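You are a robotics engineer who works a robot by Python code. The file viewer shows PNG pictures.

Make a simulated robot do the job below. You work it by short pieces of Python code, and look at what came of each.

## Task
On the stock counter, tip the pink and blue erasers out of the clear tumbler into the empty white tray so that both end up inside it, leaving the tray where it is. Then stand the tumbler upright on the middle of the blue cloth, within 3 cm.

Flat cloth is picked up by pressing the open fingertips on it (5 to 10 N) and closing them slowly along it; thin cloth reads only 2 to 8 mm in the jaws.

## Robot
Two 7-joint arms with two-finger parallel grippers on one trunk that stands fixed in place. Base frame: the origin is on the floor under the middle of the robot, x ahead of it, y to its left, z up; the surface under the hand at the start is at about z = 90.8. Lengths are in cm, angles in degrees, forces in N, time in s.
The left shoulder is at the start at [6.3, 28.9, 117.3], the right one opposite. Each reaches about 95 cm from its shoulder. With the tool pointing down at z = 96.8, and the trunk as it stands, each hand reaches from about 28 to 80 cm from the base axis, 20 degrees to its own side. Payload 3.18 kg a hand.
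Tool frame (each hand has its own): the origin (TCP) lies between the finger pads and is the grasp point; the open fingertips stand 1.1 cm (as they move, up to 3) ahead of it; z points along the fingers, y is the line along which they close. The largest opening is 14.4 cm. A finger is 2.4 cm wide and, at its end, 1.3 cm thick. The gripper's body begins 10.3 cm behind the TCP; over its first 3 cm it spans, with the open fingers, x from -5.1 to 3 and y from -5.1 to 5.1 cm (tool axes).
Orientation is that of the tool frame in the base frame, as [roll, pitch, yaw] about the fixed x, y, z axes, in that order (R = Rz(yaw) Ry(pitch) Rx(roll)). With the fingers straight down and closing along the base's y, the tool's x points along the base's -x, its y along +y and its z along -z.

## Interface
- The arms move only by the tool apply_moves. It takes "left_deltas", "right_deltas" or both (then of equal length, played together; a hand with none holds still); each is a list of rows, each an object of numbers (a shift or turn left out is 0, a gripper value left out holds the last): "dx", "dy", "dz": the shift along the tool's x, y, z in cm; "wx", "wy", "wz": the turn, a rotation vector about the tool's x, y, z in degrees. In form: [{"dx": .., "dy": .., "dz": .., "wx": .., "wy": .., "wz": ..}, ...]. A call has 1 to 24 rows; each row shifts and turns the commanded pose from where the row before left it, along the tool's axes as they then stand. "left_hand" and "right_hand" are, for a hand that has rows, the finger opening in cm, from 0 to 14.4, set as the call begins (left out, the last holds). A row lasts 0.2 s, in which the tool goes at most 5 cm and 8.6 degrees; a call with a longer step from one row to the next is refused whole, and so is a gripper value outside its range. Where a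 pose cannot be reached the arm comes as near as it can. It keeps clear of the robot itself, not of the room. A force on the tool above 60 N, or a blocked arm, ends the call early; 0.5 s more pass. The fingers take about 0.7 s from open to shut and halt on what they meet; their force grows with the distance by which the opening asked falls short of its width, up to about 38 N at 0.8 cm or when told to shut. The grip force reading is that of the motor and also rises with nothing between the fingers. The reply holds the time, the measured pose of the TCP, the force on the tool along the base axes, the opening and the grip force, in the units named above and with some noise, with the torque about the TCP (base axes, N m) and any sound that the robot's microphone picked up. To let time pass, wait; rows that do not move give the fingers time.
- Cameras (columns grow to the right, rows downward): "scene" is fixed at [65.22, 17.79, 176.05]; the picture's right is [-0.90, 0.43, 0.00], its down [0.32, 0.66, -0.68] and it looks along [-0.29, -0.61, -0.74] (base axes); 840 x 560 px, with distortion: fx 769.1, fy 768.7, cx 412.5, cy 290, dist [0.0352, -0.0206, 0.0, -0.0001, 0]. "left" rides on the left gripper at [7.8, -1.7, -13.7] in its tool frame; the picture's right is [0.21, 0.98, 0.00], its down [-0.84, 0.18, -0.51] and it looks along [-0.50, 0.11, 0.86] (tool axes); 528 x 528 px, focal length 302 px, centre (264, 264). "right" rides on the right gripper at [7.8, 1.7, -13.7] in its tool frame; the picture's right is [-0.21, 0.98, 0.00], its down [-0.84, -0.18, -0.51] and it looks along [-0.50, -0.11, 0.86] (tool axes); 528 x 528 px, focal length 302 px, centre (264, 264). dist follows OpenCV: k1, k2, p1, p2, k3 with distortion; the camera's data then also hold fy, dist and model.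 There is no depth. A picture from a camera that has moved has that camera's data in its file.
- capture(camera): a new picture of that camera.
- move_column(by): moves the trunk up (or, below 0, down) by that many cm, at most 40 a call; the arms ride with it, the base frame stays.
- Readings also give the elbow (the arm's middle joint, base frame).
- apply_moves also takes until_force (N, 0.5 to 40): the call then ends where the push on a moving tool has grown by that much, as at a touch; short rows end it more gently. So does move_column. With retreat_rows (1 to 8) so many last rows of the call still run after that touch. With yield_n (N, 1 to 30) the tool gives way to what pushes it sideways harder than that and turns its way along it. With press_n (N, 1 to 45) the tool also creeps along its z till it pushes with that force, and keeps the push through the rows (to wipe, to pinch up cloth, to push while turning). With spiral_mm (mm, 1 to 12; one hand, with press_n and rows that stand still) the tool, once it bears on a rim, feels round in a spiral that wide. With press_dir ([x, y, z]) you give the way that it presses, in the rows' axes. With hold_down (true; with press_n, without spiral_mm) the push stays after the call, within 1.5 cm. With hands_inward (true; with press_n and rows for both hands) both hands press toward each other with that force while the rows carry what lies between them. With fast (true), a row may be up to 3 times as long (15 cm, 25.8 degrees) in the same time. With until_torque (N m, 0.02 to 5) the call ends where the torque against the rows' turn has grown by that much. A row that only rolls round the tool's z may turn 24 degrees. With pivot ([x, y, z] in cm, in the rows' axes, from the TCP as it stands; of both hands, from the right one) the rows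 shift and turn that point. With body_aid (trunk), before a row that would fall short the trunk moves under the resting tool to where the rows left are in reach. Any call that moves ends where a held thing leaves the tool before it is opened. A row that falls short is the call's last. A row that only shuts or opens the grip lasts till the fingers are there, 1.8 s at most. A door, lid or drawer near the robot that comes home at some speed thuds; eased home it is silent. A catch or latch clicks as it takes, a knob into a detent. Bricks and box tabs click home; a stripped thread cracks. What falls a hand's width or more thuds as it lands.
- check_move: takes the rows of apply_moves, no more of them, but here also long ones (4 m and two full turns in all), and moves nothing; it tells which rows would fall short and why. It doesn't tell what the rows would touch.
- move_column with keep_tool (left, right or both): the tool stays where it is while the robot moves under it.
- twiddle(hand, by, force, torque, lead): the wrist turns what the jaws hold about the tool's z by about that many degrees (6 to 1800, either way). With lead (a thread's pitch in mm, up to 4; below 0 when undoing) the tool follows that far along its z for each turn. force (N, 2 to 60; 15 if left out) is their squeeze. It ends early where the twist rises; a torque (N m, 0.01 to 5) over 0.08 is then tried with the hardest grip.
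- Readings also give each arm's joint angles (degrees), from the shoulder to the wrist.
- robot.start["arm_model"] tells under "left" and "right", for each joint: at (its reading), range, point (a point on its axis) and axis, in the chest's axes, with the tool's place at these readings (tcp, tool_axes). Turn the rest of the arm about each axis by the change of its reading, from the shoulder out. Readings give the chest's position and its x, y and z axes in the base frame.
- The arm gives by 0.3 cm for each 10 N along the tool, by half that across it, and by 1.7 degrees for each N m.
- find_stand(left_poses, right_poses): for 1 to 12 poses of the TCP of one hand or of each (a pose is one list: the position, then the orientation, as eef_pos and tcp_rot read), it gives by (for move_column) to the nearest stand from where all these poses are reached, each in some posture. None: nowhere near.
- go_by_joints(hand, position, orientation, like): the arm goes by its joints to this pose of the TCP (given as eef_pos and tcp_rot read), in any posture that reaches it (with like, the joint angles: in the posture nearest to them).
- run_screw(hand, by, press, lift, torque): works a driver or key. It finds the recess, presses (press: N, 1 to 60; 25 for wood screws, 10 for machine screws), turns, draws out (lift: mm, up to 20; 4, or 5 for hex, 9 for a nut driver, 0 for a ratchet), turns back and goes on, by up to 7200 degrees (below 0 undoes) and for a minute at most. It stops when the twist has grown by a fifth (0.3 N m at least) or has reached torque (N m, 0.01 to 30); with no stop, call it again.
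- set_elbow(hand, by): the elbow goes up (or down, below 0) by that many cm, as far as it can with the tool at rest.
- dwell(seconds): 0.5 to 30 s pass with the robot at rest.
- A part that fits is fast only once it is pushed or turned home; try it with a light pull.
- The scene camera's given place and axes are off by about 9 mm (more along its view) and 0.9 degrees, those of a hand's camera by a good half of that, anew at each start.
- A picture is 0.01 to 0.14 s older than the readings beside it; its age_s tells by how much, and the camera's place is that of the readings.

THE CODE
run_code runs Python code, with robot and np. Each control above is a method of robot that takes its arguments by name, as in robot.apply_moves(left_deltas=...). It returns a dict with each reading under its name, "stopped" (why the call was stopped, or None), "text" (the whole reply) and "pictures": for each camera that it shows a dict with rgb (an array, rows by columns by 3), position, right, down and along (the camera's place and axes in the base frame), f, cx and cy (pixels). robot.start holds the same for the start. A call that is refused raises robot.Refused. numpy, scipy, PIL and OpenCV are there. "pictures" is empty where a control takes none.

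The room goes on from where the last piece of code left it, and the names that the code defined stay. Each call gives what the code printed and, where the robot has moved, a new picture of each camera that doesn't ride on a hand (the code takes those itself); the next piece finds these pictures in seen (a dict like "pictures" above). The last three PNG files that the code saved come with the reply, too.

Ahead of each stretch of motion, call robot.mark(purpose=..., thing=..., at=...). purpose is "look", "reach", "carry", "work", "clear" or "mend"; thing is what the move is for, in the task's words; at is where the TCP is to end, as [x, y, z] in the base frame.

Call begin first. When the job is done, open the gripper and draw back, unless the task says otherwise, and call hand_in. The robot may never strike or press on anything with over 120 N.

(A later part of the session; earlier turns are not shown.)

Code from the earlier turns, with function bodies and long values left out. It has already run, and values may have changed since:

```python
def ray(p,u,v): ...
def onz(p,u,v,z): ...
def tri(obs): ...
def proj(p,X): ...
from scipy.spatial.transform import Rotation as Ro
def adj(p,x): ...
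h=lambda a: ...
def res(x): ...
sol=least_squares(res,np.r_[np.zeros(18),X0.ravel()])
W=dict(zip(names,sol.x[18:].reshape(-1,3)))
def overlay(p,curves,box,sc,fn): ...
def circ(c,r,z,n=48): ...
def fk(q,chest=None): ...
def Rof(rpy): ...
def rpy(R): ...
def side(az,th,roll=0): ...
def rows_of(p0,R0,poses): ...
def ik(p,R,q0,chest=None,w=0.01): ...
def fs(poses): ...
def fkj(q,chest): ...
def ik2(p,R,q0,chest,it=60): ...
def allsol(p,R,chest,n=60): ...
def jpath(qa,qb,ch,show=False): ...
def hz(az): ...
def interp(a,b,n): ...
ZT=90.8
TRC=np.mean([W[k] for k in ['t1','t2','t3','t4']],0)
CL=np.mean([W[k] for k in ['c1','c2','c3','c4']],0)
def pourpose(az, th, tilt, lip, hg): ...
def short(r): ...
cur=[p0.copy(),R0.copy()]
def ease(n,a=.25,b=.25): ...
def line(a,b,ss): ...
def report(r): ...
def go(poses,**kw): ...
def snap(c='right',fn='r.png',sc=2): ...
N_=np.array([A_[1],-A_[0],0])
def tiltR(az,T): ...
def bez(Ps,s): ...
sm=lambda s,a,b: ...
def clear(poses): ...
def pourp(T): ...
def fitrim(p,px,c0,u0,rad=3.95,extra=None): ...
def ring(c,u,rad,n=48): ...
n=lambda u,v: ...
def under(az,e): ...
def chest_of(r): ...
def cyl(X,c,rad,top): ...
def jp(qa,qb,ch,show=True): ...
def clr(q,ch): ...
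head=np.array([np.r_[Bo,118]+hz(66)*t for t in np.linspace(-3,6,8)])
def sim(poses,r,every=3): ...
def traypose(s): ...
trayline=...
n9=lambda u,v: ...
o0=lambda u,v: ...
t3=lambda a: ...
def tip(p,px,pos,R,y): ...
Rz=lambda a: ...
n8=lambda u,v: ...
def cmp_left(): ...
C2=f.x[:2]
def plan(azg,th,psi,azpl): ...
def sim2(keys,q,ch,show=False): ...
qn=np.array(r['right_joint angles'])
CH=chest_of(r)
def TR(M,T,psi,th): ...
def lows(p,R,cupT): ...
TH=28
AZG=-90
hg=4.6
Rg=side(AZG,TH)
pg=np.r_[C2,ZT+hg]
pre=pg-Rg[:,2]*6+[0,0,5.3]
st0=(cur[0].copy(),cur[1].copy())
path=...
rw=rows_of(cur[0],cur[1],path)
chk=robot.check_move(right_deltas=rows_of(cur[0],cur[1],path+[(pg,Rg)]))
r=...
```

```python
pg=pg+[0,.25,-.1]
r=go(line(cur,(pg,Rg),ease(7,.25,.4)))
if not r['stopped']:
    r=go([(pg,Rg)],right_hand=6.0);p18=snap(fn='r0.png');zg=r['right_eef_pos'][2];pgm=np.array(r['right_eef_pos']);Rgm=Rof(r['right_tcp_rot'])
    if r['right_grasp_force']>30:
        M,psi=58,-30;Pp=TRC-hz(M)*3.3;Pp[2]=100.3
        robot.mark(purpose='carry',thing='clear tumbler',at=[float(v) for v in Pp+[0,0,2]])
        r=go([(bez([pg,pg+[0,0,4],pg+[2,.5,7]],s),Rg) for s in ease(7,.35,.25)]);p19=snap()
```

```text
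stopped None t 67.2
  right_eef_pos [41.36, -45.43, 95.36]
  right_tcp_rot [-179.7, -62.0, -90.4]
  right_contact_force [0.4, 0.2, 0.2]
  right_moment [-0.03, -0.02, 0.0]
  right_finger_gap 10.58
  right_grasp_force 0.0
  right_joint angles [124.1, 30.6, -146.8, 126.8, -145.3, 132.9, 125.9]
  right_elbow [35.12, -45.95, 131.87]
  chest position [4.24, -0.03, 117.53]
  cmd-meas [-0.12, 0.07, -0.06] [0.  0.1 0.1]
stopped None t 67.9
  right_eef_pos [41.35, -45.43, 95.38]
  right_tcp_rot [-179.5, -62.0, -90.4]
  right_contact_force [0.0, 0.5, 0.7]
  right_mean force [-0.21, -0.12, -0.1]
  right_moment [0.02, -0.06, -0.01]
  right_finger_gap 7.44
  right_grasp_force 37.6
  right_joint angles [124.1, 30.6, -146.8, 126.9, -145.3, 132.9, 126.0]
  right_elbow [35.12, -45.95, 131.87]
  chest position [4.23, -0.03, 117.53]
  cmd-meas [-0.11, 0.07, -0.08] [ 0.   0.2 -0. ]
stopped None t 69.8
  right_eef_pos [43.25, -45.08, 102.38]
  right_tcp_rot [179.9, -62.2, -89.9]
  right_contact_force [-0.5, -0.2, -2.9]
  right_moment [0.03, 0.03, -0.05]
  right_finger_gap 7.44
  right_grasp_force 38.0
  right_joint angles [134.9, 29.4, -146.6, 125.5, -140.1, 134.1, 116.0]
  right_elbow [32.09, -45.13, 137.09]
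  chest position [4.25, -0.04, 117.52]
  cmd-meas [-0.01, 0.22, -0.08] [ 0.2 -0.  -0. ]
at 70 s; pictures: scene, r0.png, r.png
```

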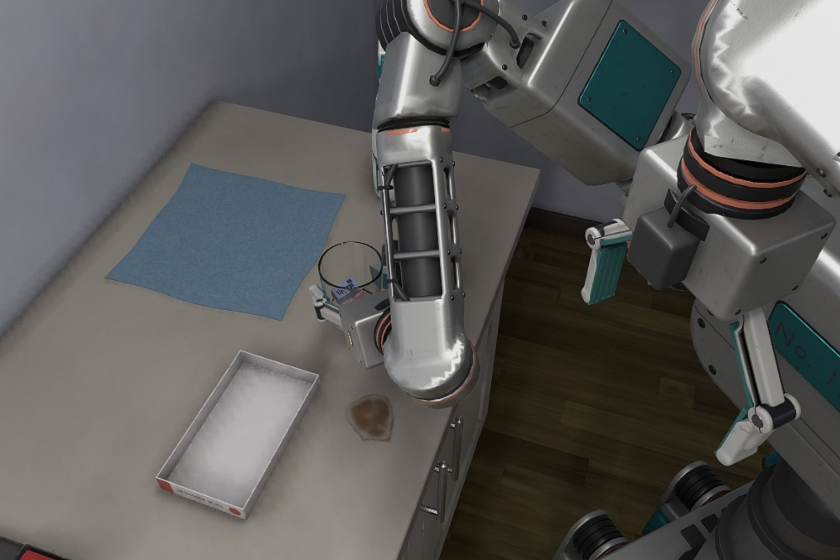

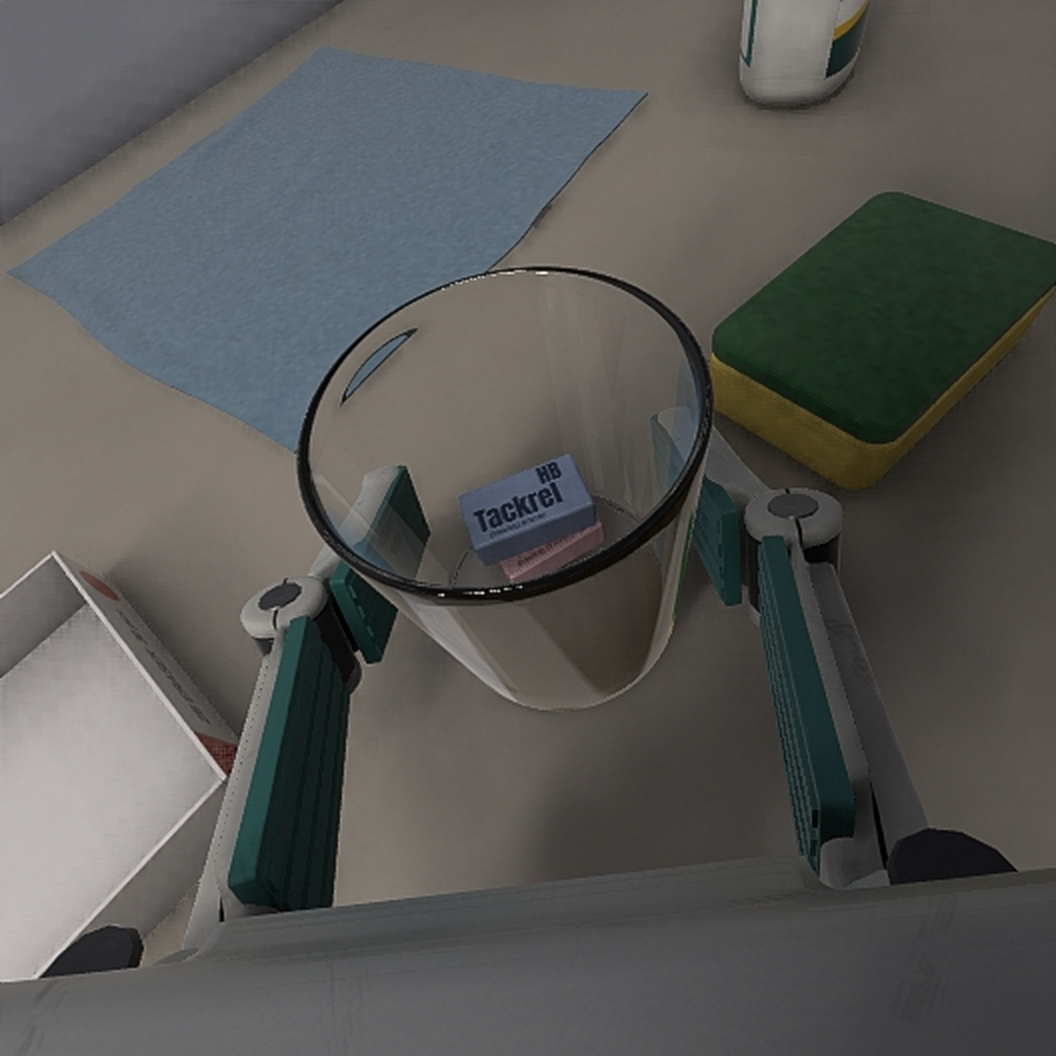

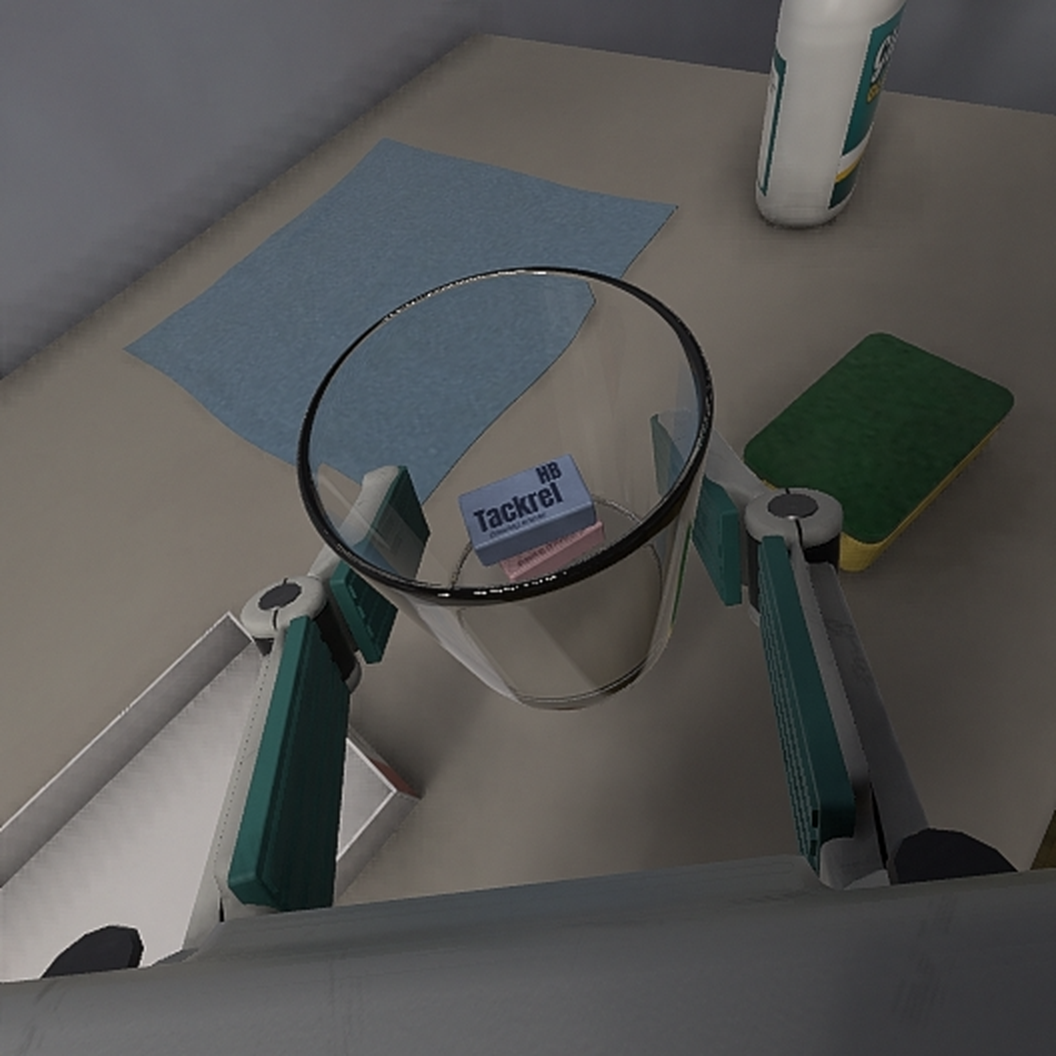

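```python
cupT=(np.r_[circ(C2+[.1,.1],4.1,99.85),circ(C2+[.1,.1],3.55,90.8)]-pgm)@Rgm
uT=Rgm.T@[0,0,1.]
Pp=TRC-hz(M)*4.2
def pourp(T): return (np.r_[Pp[:2],np.interp(T,[70,95,112,128,135,142],[101.5,99.9,99.9,100.3,101.0,103])],TR(M,T,psi,TH))
st0=(cur[0].copy(),cur[1].copy());en=pourp(70)
carry=[(bez([st0[0],(st0[0]+en[0])/2+[3,1,2],en[0]],s),line(st0,en,[s**1.2])[0][1]) for s in ease(20,.2,.25)]
rest=[pourp(T) for T in (82,95,105,115,122,128,135,140)]
for p,R in carry[::2]+rest: print(p,'tilt %.0f'%np.degrees(np.arccos((R@uT)[2])),lows(p,R,cupT))
rw=rows_of(cur[0],cur[1],carry);print(max(np.linalg.norm([w['wx'],w['wy'],w['wz']]) for w in rw))
print(robot.check_move(right_deltas=rows_of(cur[0],cur[1],carry[1::2]+rest))['text'])
chk=robot.check_move(right_deltas=rows_of(cur[0],cur[1],carry[1::2]+rest[:-1]));print(chk['text'])
if 'every row' in chk['text']:
    r=go(carry);p20=snap()
```

```text
[ 43.4 -44.8 102.3] tilt 0 [ 6.9 22.1  9.1]
[ 44.8 -44.5 102.5] tilt 4 [ 6.9 22.3  8.9]
[ 47.3 -44.  102.8] tilt 12 [ 6.8 22.5  8.4]
[ 49.8 -43.5 102.9] tilt 21 [ 4.1 22.6  7.7]
[ 52.  -43.  102.9] tilt 31 [ 3.9 22.5  7.2]
[ 54.1 -42.7 102.8] tilt 42 [ 3.7 19.7  6.9]
[ 55.9 -42.3 102.6] tilt 51 [ 3.6 19.3  6.8]
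[ 57.6 -42.1 102.2] tilt 61 [ 3.5 18.7  7.1]
[ 58.7 -42.  101.8] tilt 67 [ 3.4 18.2  7.6]
[ 59.3 -41.9 101.5] tilt 70 [ 3.3 17.6  7.6]
[ 59.4 -41.9 100.7] tilt 82 [ 3.2 14.2  6.3]
[ 59.4 -41.9  99.9] tilt 95 [ 2.1 10.2  4.8]
[ 59.4 -41.9  99.9] tilt 105 [1.4 7.6 4.4]
[ 59.4 -41.9 100. ] tilt 115 [1.  5.1 4.1]
[ 59.4 -41.9 100.2] tilt 122 [0.9 3.4 4.1]
[ 59.4 -41.9 100.3] tilt 128 [1.  2.1 4.1]
[ 59.4 -41.9 101. ] tilt 135 [1.6 1.1 4.7]
[ 59.4 -41.9 102.4] tilt 140 [3.  1.4 6. ]
9.647073271956886
every row is in reach
every row is in reach
Traceback (most recent call last):
  File "code46", line 14, in <module>
    r=go(carry);p20=snap()
  File "code11", line 21, in go
    r=robot.apply_moves(right_deltas=rows_of(cur[0],cur[1],poses),**kw)
Refused: row 10 steps farther than a row can; nothing moved
at 70 s; pictures: scene
```

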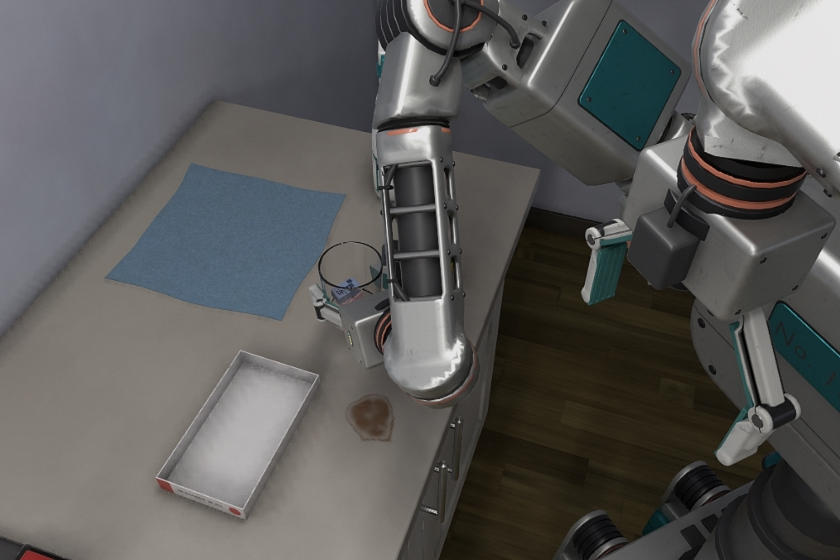

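```python
def pourp(T): return (np.r_[Pp[:2],np.interp(T,[70,95,112,128,135,142],[101.5,100,100,100.3,101.0,103])],TR(M,T,np.interp(T,[70,95,115,125],[-58,-42,-33,-31]),TH))
en=pourp(70)
carry=[(bez([st0[0],(st0[0]+en[0])/2+[3,1,2],en[0]],s),line(st0,en,[s**1.1])[0][1]) for s in ease(20,.2,.25)]
rest=[pourp(T) for T in (82,95,105,115,122,128,135,140)]
for p,R in carry[::3]+rest: print(p,'tilt %.0f'%np.degrees(np.arccos((R@uT)[2])),lows(p,R,cupT),R[:,2])
rw=rows_of(cur[0],cur[1],carry);print(max(np.linalg.norm([w['wx'],w['wy'],w['wz']]) for w in rw))
chk=robot.check_move(right_deltas=rows_of(cur[0],cur[1],carry[1::2]+rest));print(chk['text'])
if 'every row' in chk['text']:
    r=go(carry);p20=snap()
```

```text
[ 43.4 -44.8 102.3] tilt 1 [ 6.9 22.1  9.1] [ 0.  -0.9 -0.5]
[ 46.  -44.3 102.6] tilt 8 [ 6.8 22.1  8.5] [ 0.1 -0.9 -0.4]
[ 49.8 -43.5 102.9] tilt 22 [ 4.  21.8  7.2] [ 0.2 -0.9 -0.4]
[ 53.1 -42.8 102.9] tilt 37 [ 3.8 21.   6. ] [ 0.3 -0.8 -0.4]
[ 55.9 -42.3 102.6] tilt 51 [ 3.6 19.2  5.2] [ 0.4 -0.8 -0.5]
[ 58.2 -42.  102. ] tilt 64 [ 3.4 16.9  4.7] [ 0.5 -0.7 -0.6]
[ 59.3 -41.9 101.5] tilt 70 [ 3.3 15.7  4.7] [ 0.5 -0.6 -0.6]
[ 59.4 -41.9 100.8] tilt 82 [ 3.3 12.8  4.1] [ 0.4 -0.7 -0.6]
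[ 59.4 -41.9 100. ] tilt 95 [2.2 9.5 3.6] [ 0.2 -0.8 -0.6]
[ 59.4 -41.9 100. ] tilt 105 [1.5 7.3 3.7] [ 0.1 -0.8 -0.6]
[ 59.4 -41.9 100.1] tilt 115 [1.1 5.  3.9] [ 0.  -0.9 -0.5]
[ 59.4 -41.9 100.2] tilt 122 [1.  3.4 4. ] [-0.  -0.9 -0.4]
[ 59.4 -41.9 100.3] tilt 128 [1. 2. 4.] [-0.1 -0.9 -0.3]
[ 59.4 -41.9 101. ] tilt 135 [1.6 1.1 4.6] [-0.1 -1.  -0.2]
[ 59.4 -41.9 102.4] tilt 140 [3.  1.3 6. ] [-0.1 -1.  -0.1]
7.58509064781619
every row is in reach
stopped None t 74.1
  right_eef_pos [59.3, -42.15, 101.57]
  right_tcp_rot [127.0, -4.1, 34.3]
  right_contact_force [-0.9, 0.9, -2.8]
  right_moment [0.03, -0.04, -0.02]
  right_finger_gap 7.44
  right_grasp_force 37.6
  right_joint angles [136.6, 34.1, -146.7, 118.9, -145.9, 97.9, 17.9]
  right_elbow [30.67, -47.82, 136.76]
  chest position [4.25, -0.06, 117.48]
  cmd-meas [0.06, 0.25, -0.07] [-0.1  0.1  0.2]
at 74 s; pictures: scene, r.png
```

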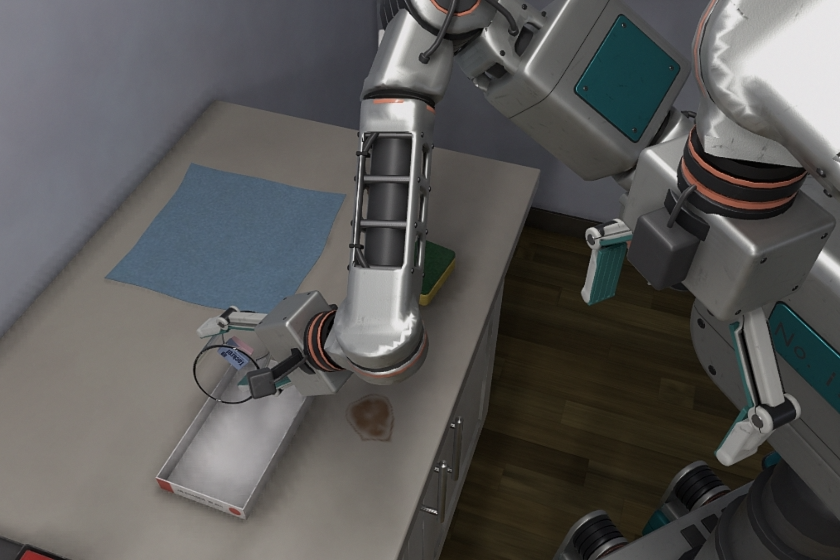

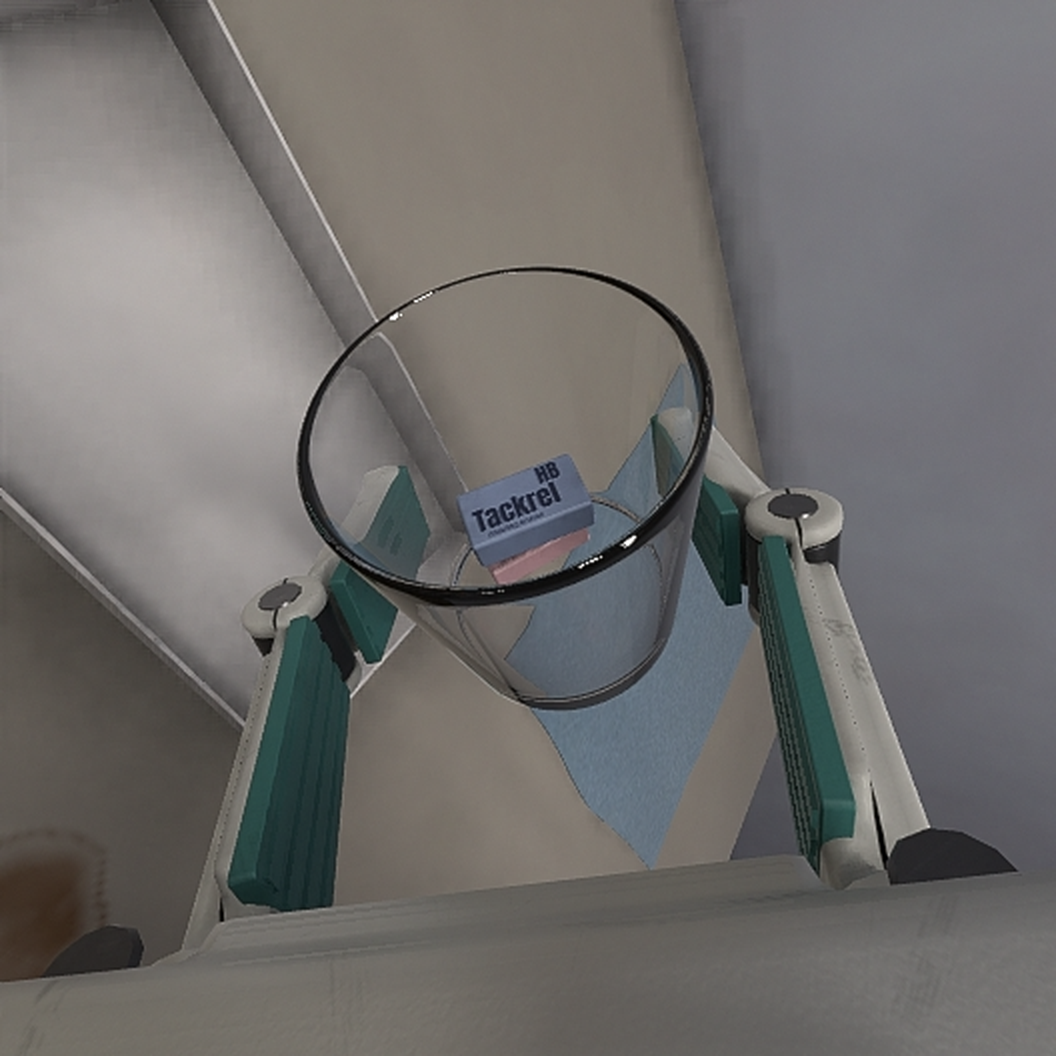

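```python
pourp0=pourp
def pourp(T):
    p,R=pourp0(T);return (p-N_*1.3*sm(T,70,100),R)
Ts=[72,76,81,86,91,95.5,99.5,103,106,109,111.5,114,116,118,120,122,124,125.5,127,128,128,128]
path=[pourp(T) for T in Ts]
rw=rows_of(cur[0],cur[1],path);print(max(np.linalg.norm([w['wx'],w['wy'],w['wz']]) for w in rw),np.min([lows(p,R,cupT) for p,R in path],0))
chk=robot.check_move(right_deltas=rw);print(chk['text'])
if 'every row' in chk['text']:
    robot.mark(purpose='work',thing='pink and blue erasers into the white tray',at=[float(v) for v in path[-1][0]])
    r=go(path);p21=snap();print([l for l in r['text'].split('\n') if not l.startswith(('left_','right_','chest'))])
```

```text
5.935781358198115 [1.  2.  3.6]
every row is in reach
stopped None t 78.5
  right_eef_pos [58.59, -41.16, 100.29]
  right_tcp_rot [127.0, 59.1, 29.6]
  right_contact_force [0.5, -0.3, -3.2]
  right_mean force [-0.18, -0.03, -2.37]
  right_moment [0.02, -0.03, -0.02]
  right_finger_gap 7.44
  right_grasp_force 38.1
  right_joint angles [117.4, 11.0, -146.7, 85.5, -145.1, 138.6, -57.5]
  right_elbow [40.2, -33.9, 129.75]
  chest position [4.35, 0.0, 117.54]
  cmd-meas [-0.13, 0.2, 0.01] [-0.1  0.3 -0.1]
['clock: 78.5', "right joints allow a turn about the tool's z of: [240.0, -110.0]", 'trunk travel left (down, up): [-25.5, 11.5]']
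at 79 s; pictures: scene, r.png
```

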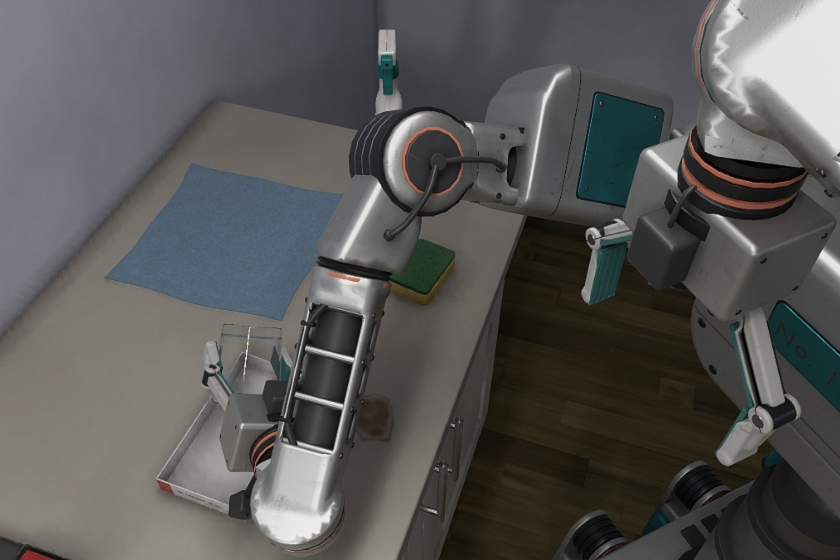

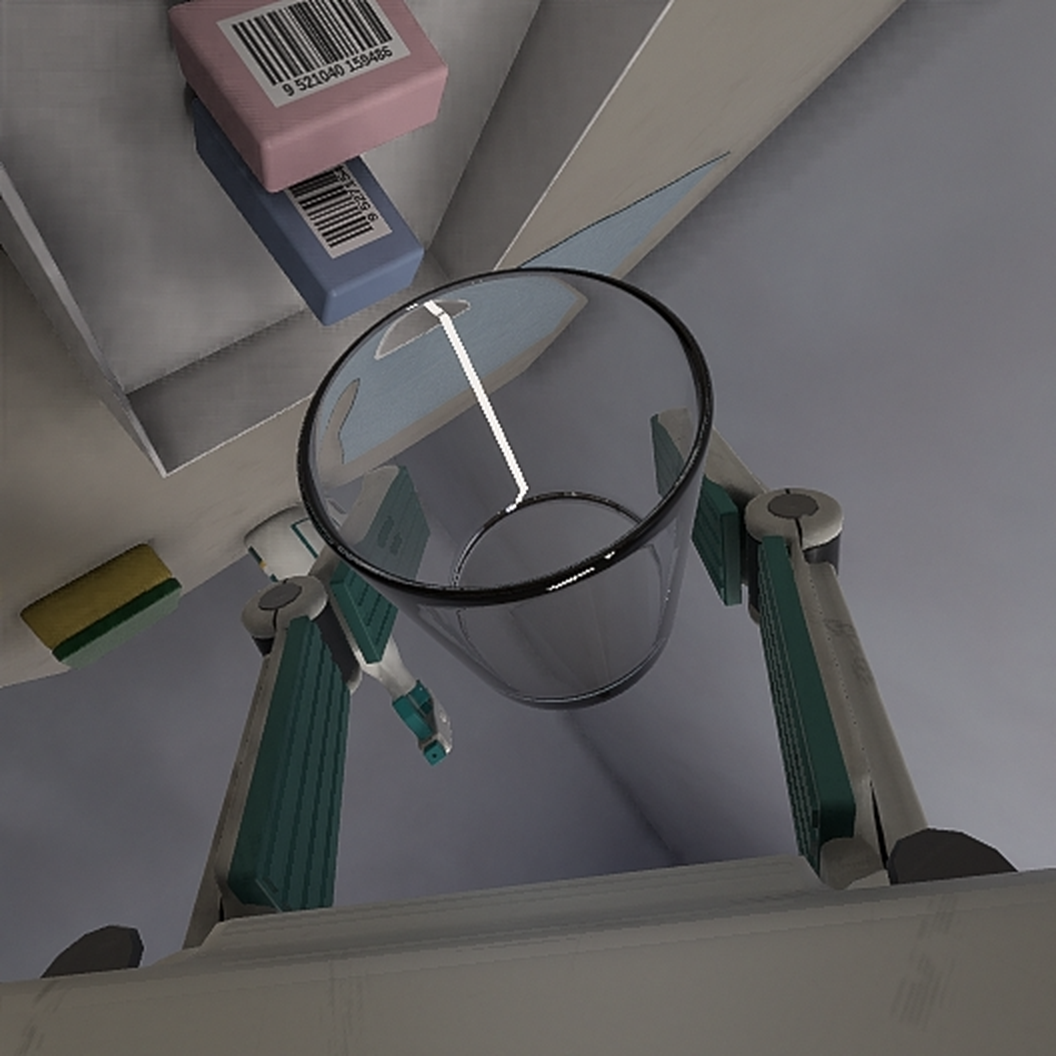

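```python
s21=adj(seen['scene'],sol.x[:6])
print('nozzle',tri([(p21,*h((434,756))),(s21,386.7,64.8)]),'collar',tri([(p21,*h((412,700))),(s21,388,73)]),head[-1])
Rpl=side(-125,TH);ctT=Rgm.T@(np.r_[C2+[.1,.1],zg]-pgm)
ppl=np.r_[CL[:2],zg+.3]-Rpl@ctT;above=ppl+[0,0,3]
st0=(cur[0].copy(),cur[1].copy())
path=[(bez([st0[0],st0[0]+[0,0,9],above+[5,10,9],above],s),line(st0,(above,Rpl),[min(1,s/.97)])[0][1]) for s in ease(24,.15,.17)]
rw=rows_of(cur[0],cur[1],path);mx=max(np.linalg.norm([w['wx'],w['wy'],w['wz']]) for w in rw);print(mx)
print(np.array([lows(p,R,cupT) for p,R in path]).T)
m=sim(path+[(ppl,Rpl)],r,3)
chk=robot.check_move(right_deltas=rw);print(chk['text'],m)
if 'every row' in chk['text'] and m>5 and mx<8.6:
    robot.mark(purpose='carry',thing='clear tumbler to the blue cloth',at=[float(v) for v in ppl])
    r=go(path);p22=snap()
```

```text
nozzle (array([ 26.6, -69.6, 116.9]), [np.float64(0.09429747118063242), np.float64(0.0942974711806584)]) collar (array([ 24.6, -74.1, 112.5]), [np.float64(0.2594907675812679), np.float64(0.25949076758127537)]) [ 27.4 -67.  118. ]
8.572307401640606
[[ 1.2  1.7  2.6  3.7  4.8  5.8  6.7  7.6  8.4  9.5 11.1 10.6 10.   9.4  8.8  8.1  7.4  6.6  5.9  5.1  4.5  3.9  3.4  3.3]
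 [ 2.2  2.8  3.8  5.2  6.8  8.3  9.9 11.5 13.1 14.6 16.3 18.9 19.6 20.3 20.7 21.  21.2 21.1 20.8 20.3 19.7 19.1 18.7 18.5]
 [ 4.1  4.3  4.6  5.   5.3  5.7  6.   6.4  6.7  7.   7.   7.   8.3  7.9  9.3  9.4  9.4  9.3  9.2  9.1  8.9  8.6  8.1  8. ]]
[ 58.5 -41.  100.5] [ 117.5   10.7 -146.8   85.5 -145.   139.3  -56.9] [ 40.4 -33.9 129.8] [28.1  9.8] 0.0
[ 58.4 -41.7 102.9] [ 117.6   10.5 -147.    82.6 -152.3  148.7  -49.6] [ 40.3 -33.8 129.8] [28.2  9.9] 0.0
[ 58.2 -44.9 105.2] [ 117.3   13.6 -147.    78.7 -164.   160.5  -39.3] [ 40.2 -35.7 129.2] [26.8  9.9] 2.0
[ 57.6 -49.9 106.2] [ 115.6   18.3 -147.    73.  -164.   164.   -29.5] [ 39.2 -39.3 129.5] [24.4  8.4] 2.2
[ 56.8 -56.1 106. ] [ 116.4   25.2 -147.    70.  -164.   156.5    5.3] [ 39.  -42.2 127. ] [20.7 11.9] 5.8
[ 55.7 -62.6 104.6] [ 113.1   30.1 -147.    60.7 -164.   153.8   25.4] [ 37.7 -45.7 125.9] [17.4 14.4] 0.6
[ 54.1 -68.8 102.2] [ 110.1   38.  -141.    56.6 -164.   147.1   51.3] [ 35.7 -49.7 123.7] [12.5 13.2] 0.0
[ 52.5 -73.1  99.3] [ 107.2   45.4 -133.5   56.3 -164.   139.9   73.9] [ 33.2 -53.2 121.8] [ 8.  12.3] 0.0
[ 52.1 -73.9  95.7] [ 101.8   46.  -130.1   54.5 -163.4  136.2   77.6] [ 33.3 -53.4 119.4] [7.4 9.8] 0.0
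right hand would fall short: row 8, 10, 12 (row 8: joint 3, 5 at its end (1 is at the shoulder); short by 1.7 cm and 9.0 degrees; another posture of the arm reaches the last pose; with body_aid the robot looks for a place from which the rows are in reach) 7.415306772018246
at 79 s; pictures: scene
```

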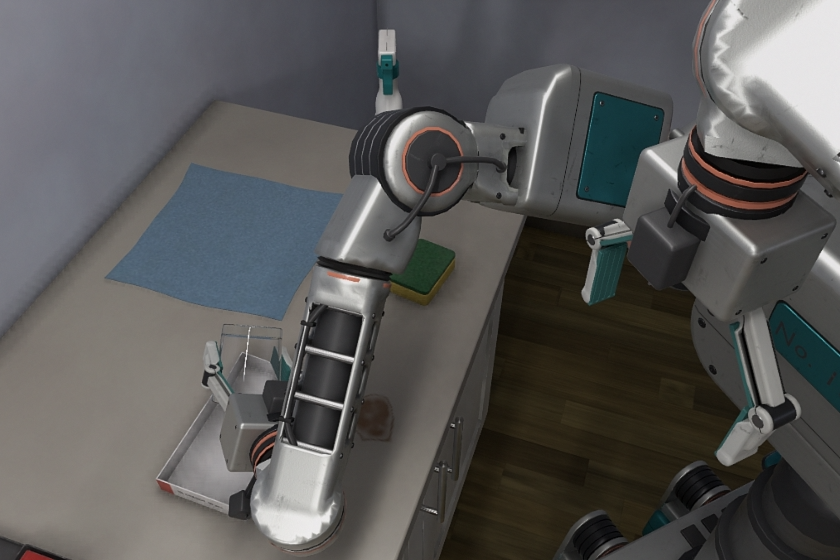

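```python
z0=st0[1][:,2];a0=np.degrees(np.arctan2(z0[1],z0[0]));e0=np.degrees(np.arcsin(-z0[2]));ro0=np.degrees(Ro.from_matrix(side(a0,e0).T@st0[1]).as_rotvec())[2];print(a0,e0,ro0)
AZP=-120;Rpl=side(AZP,TH);ppl=np.r_[CL[:2],zg+.3]-Rpl@ctT;above=ppl+[0,0,3]
path=[(bez([st0[0],st0[0]+[0,0,8],above+[5,10,8],above],s),side(a0+(AZP-a0)*s**1.5,e0+(TH-e0)*s+7*np.sin(np.pi*s),ro0*(1-s))) for s in ease(24,.13,.15)]
rw=rows_of(cur[0],cur[1],path);mx=max(np.linalg.norm([w['wx'],w['wy'],w['wz']]) for w in rw);print(mx)
print(np.array([lows(p,R,cupT) for p,R in path]).T)
m=sim(path+[(ppl,Rpl)],r,3)
chk=robot.check_move(right_deltas=rw);print(chk['text'],m)
if 'every row' in chk['text'] and m>4 and mx<8.6:
    robot.mark(purpose='carry',thing='clear tumbler to the blue cloth',at=[float(v) for v in ppl])
    r=go(path);p22=snap()
```

```text
-93.45270334883185 17.900060459150783 -154.75431010857892
8.530639359837735
[[ 1.2  1.7  2.7  3.8  4.8  5.8  6.7  7.6  8.4  9.3  9.9  9.5  9.1  8.6  8.1  7.5  6.9  6.2  5.6  4.9  4.2  3.7  3.4  3.3]
 [ 2.4  3.3  5.   7.   8.9 10.8 12.6 14.3 15.9 17.4 18.3 20.9 22.  22.3 22.5 22.5 22.3 22.  21.4 20.7 19.9 19.1 18.7 18.5]
 [ 4.1  4.4  4.8  5.4  5.9  6.3  6.8  7.2  7.6  7.9  8.   7.9  7.8 10.2 10.   9.9  9.7  9.4  9.1  8.8  8.5  8.2  8.   8. ]]
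[ 58.5 -41.  100.5] [ 117.6   11.1 -146.4   85.8 -145.1  139.1  -56.6] [ 40.3 -34.2 129.9] [28.   9.8] 0.0
[ 58.4 -41.9 102.7] [ 120.1   15.5 -142.8   87.  -148.   141.9  -44. ] [ 39.3 -36.8 131.2] [26.4  9.8] 0.0
[ 58.1 -45.1 104.7] [ 121.9   22.7 -139.2   87.4 -152.8  145.   -27.4] [ 37.7 -41.  131.7] [23.2  9.7] 0.0
[ 57.6 -50.  105.5] [ 122.2   30.6 -136.5   86.7 -158.7  147.6  -10.8] [ 35.9 -45.5 131.1] [19.  10.1] 0.0
[ 56.8 -56.  105.3] [ 121.2   37.9 -134.9   84.1 -164.   148.2    7.1] [ 34.  -49.5 129.5] [14.5 11.6] 0.0
[ 55.7 -62.3 104.1] [ 119.9   42.9 -136.1   79.5 -163.9  143.9   29.5] [ 32.5 -52.1 128. ] [11.2 13.5] 0.0
[ 54.2 -68.4 101.9] [ 116.3   46.6 -136.4   72.7 -164.   139.6   52.5] [ 31.7 -53.8 125.7] [ 8.3 13.6] 0.0
[ 52.5 -73.   99.3] [ 110.8   48.5 -135.1   65.2 -163.9  136.2   73.3] [ 31.6 -54.7 123. ] [ 6.5 12. ] 0.0
[ 52.1 -73.9  95.7] [ 104.7   48.6 -132.    62.1 -163.4  133.3   80.6] [ 32.  -54.6 120.5] [5.9 9.6] 0.0
every row is in reach 5.927581974513272
stopped None t 83.9
  right_eef_pos [52.22, -74.26, 98.75]
  right_tcp_rot [-179.9, -62.2, -120.0]
  right_contact_force [0.1, 1.0, -2.1]
  right_moment [-0.01, 0.05, -0.01]
  right_finger_gap 7.44
  right_grasp_force 38.0
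  right_joint angles [110.3, 47.6, -137.7, 62.6, -160.0, 132.7, 79.6]
  right_elbow [32.05, -54.21, 122.69]
  chest position [4.35, -0.02, 117.52]
  cmd-meas [-0.11, 0.38, -0.07] [ 0.2 -0.1 -0.1]
at 84 s; pictures: scene, r.png
```

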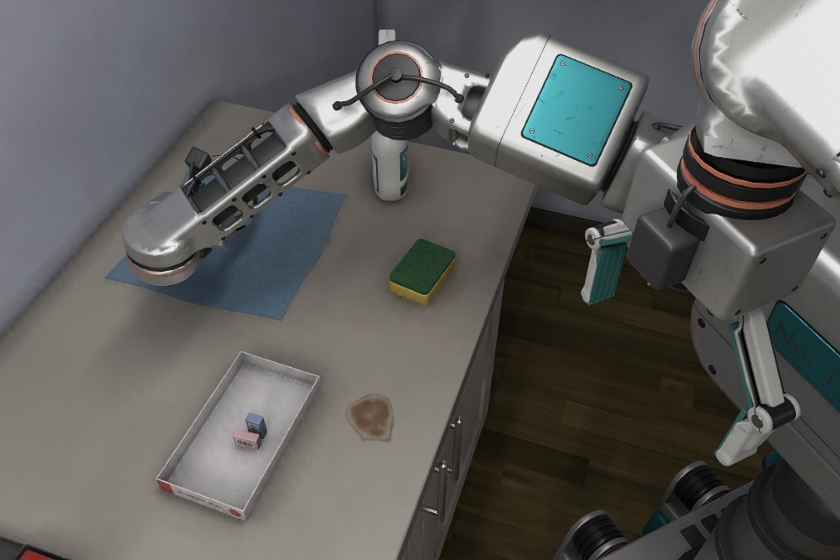

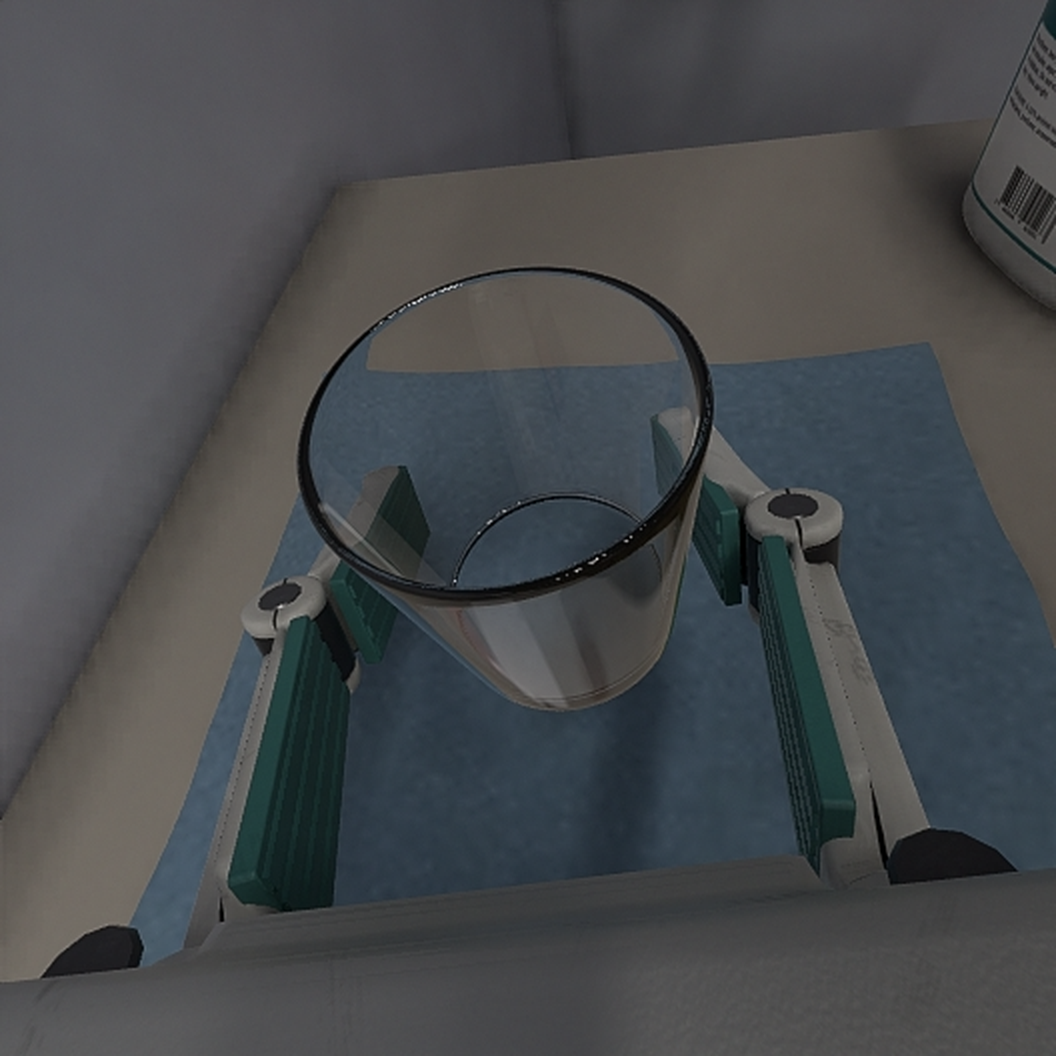

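```python
print('cloth corner check',onz(p22,*h((929,342)),91.1),W['c2'])
dz=[.4,.9,1.4,1.9,2.3,2.6,2.8,3.0,3.2,3.4,3.6,3.8,4.0]
b0=cur[0].copy()
r=go([(b0+np.array([-.1,.35,0])*min(1,d/1.9)-[0,0,d],cur[1]) for d in dz],until_force=3.0);p23=snap()
print(zg)
```

```text
cloth corner check [ 32.6 -74.3  91.1] [ 32.2 -74.8  91.2]
stopped stopped in row 12 (right hand): the force on the tool changed by as much as was asked; the commanded pose now lies on the row's line, as far along as the tool got t 86.7
  right_eef_pos [52.08, -73.62, 95.52]
  right_tcp_rot [-179.9, -62.1, -120.1]
  right_contact_force [-0.2, -0.3, -2.8]
  right_moment [0.01, -0.03, 0.02]
  right_finger_gap 7.44
  right_grasp_force 37.5
  right_joint angles [106.1, 47.5, -135.5, 62.0, -159.3, 130.9, 83.0]
  right_elbow [32.27, -54.07, 121.05]
  chest position [4.35, 0.01, 117.51]
  cmd-meas [0.0, 0.0, 0.0] [0. 0. 0.]
95.38
at 87 s; pictures: scene, r.png
```

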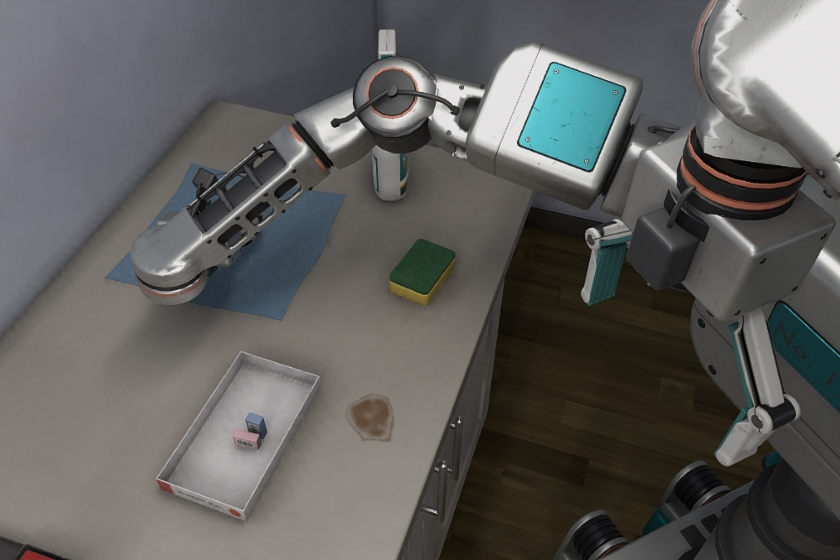

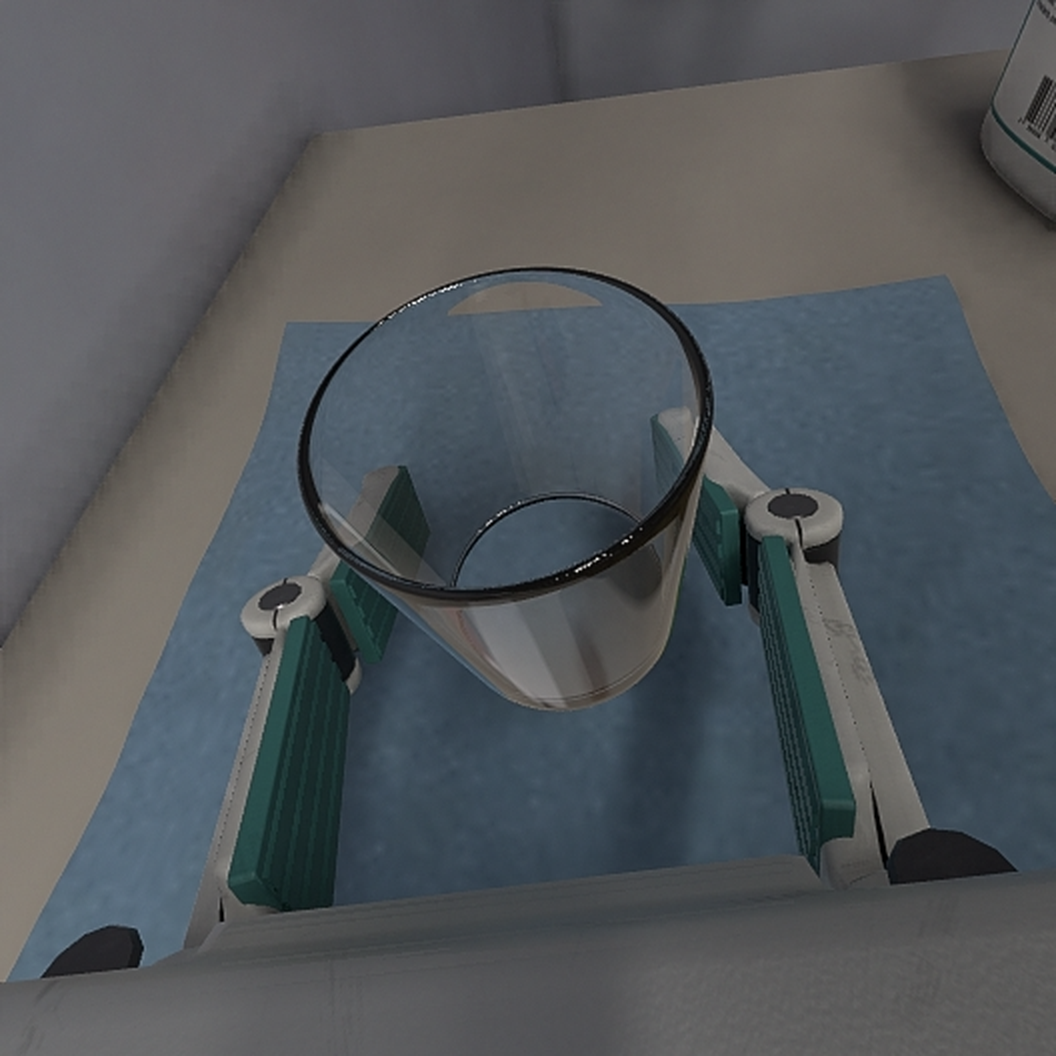

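```python
st0=(cur[0].copy(),cur[1].copy());en=(np.array([57.5,-59,109.]),side(-112,36))
path=[(bez([st0[0],st0[0]-st0[1][:,2]*10+[0,0,3],en[0]],s),line(st0,en,[sm(s,.3,1)])[0][1]) for s in ease(11,.3,.3)]
chk=robot.check_move(right_deltas=rows_of(cur[0],cur[1],path));m=sim(path,r,3);print(chk['text'],m)
if 'every row' in chk['text'] and m>4:
    robot.mark(purpose='clear',thing='clear tumbler',at=[float(v) for v in en[0]])
    r=go([st0],right_hand=12)
    if r['right_finger_gap']>11:
        r=go(path)
    p24=snap()
    s24=adj(robot.capture(camera='scene')['pictures']['scene'],sol.x[:6])
    overlay(p24,[circ(CL,4.0,100.0),circ(CL,3.5,90.95),np.array([W[k] for k in ['c1','c2','c3','c4']])],(0,0,528,528),2,'r.png')
    overlay(s24,trayline,(130,330,340,530),5,'s.png')
    cmp_left()
```

```text
[ 52.3 -73.3  95.8] [ 106.6   47.2 -135.9   62.5 -159.4  131.6   82.9] [ 32.5 -54.1 121.2] [6.7 9.8] 0.0
[ 54.5 -69.  100. ] [ 111.5   41.9 -138.8   62.7 -158.4  138.1   78.5] [ 34.1 -51.6 124. ] [10.3 12.7] 0.0
[ 56.6 -63.3 105.3] [ 119.7   39.3 -138.5   69.1 -156.6  142.1   74.9] [ 33.8 -50.3 128.4] [13.2 15.7] 0.0
[ 57.5 -59.3 108.8] [ 124.7   37.3 -137.5   72.5 -154.8  144.5   72.7] [ 33.4 -49.2 131.1] [15.4 15.3] 0.0
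[ 57.5 -59.  109. ] [ 124.9   37.  -137.6   72.5 -154.6  144.8   72.5] [ 33.4 -49.1 131.3] [15.6 15.3] 0.0
every row is in reach 6.733169985931289
stopped None t 87.5
  right_eef_pos [52.1, -73.75, 95.47]
  right_tcp_rot [-179.8, -62.1, -120.2]
  right_contact_force [-1.0, -0.1, 0.1]
  right_mean force [0.42, -0.16, -0.88]
  right_moment [-0.01, 0.01, -0.01]
  right_finger_gap 11.98
  right_grasp_force 0.1
  right_joint angles [105.9, 47.4, -135.4, 61.9, -159.3, 130.8, 83.1]
  right_elbow [32.27, -54.07, 121.05]
  chest position [4.34, 0.02, 117.52]
  cmd-meas [-0.02, 0.13, 0.05] [0. 0. 0.]
stopped None t 90.1
  right_eef_pos [57.61, -58.87, 109.11]
  right_tcp_rot [-179.8, -54.2, -112.2]
  right_contact_force [1.0, 0.0, 0.0]
  right_moment [-0.02, 0.03, -0.03]
  right_finger_gap 11.98
  right_grasp_force 0.1
  right_joint angles [126.0, 35.7, -140.3, 72.1, -150.3, 141.8, 74.8]
  right_elbow [33.62, -48.29, 132.0]
  chest position [4.26, 0.19, 117.39]
  cmd-meas [-0.11, -0.13, -0.11] [0.2 0.  0. ]
at 90 s; pictures: scene, r.png, s.png, l.png
```

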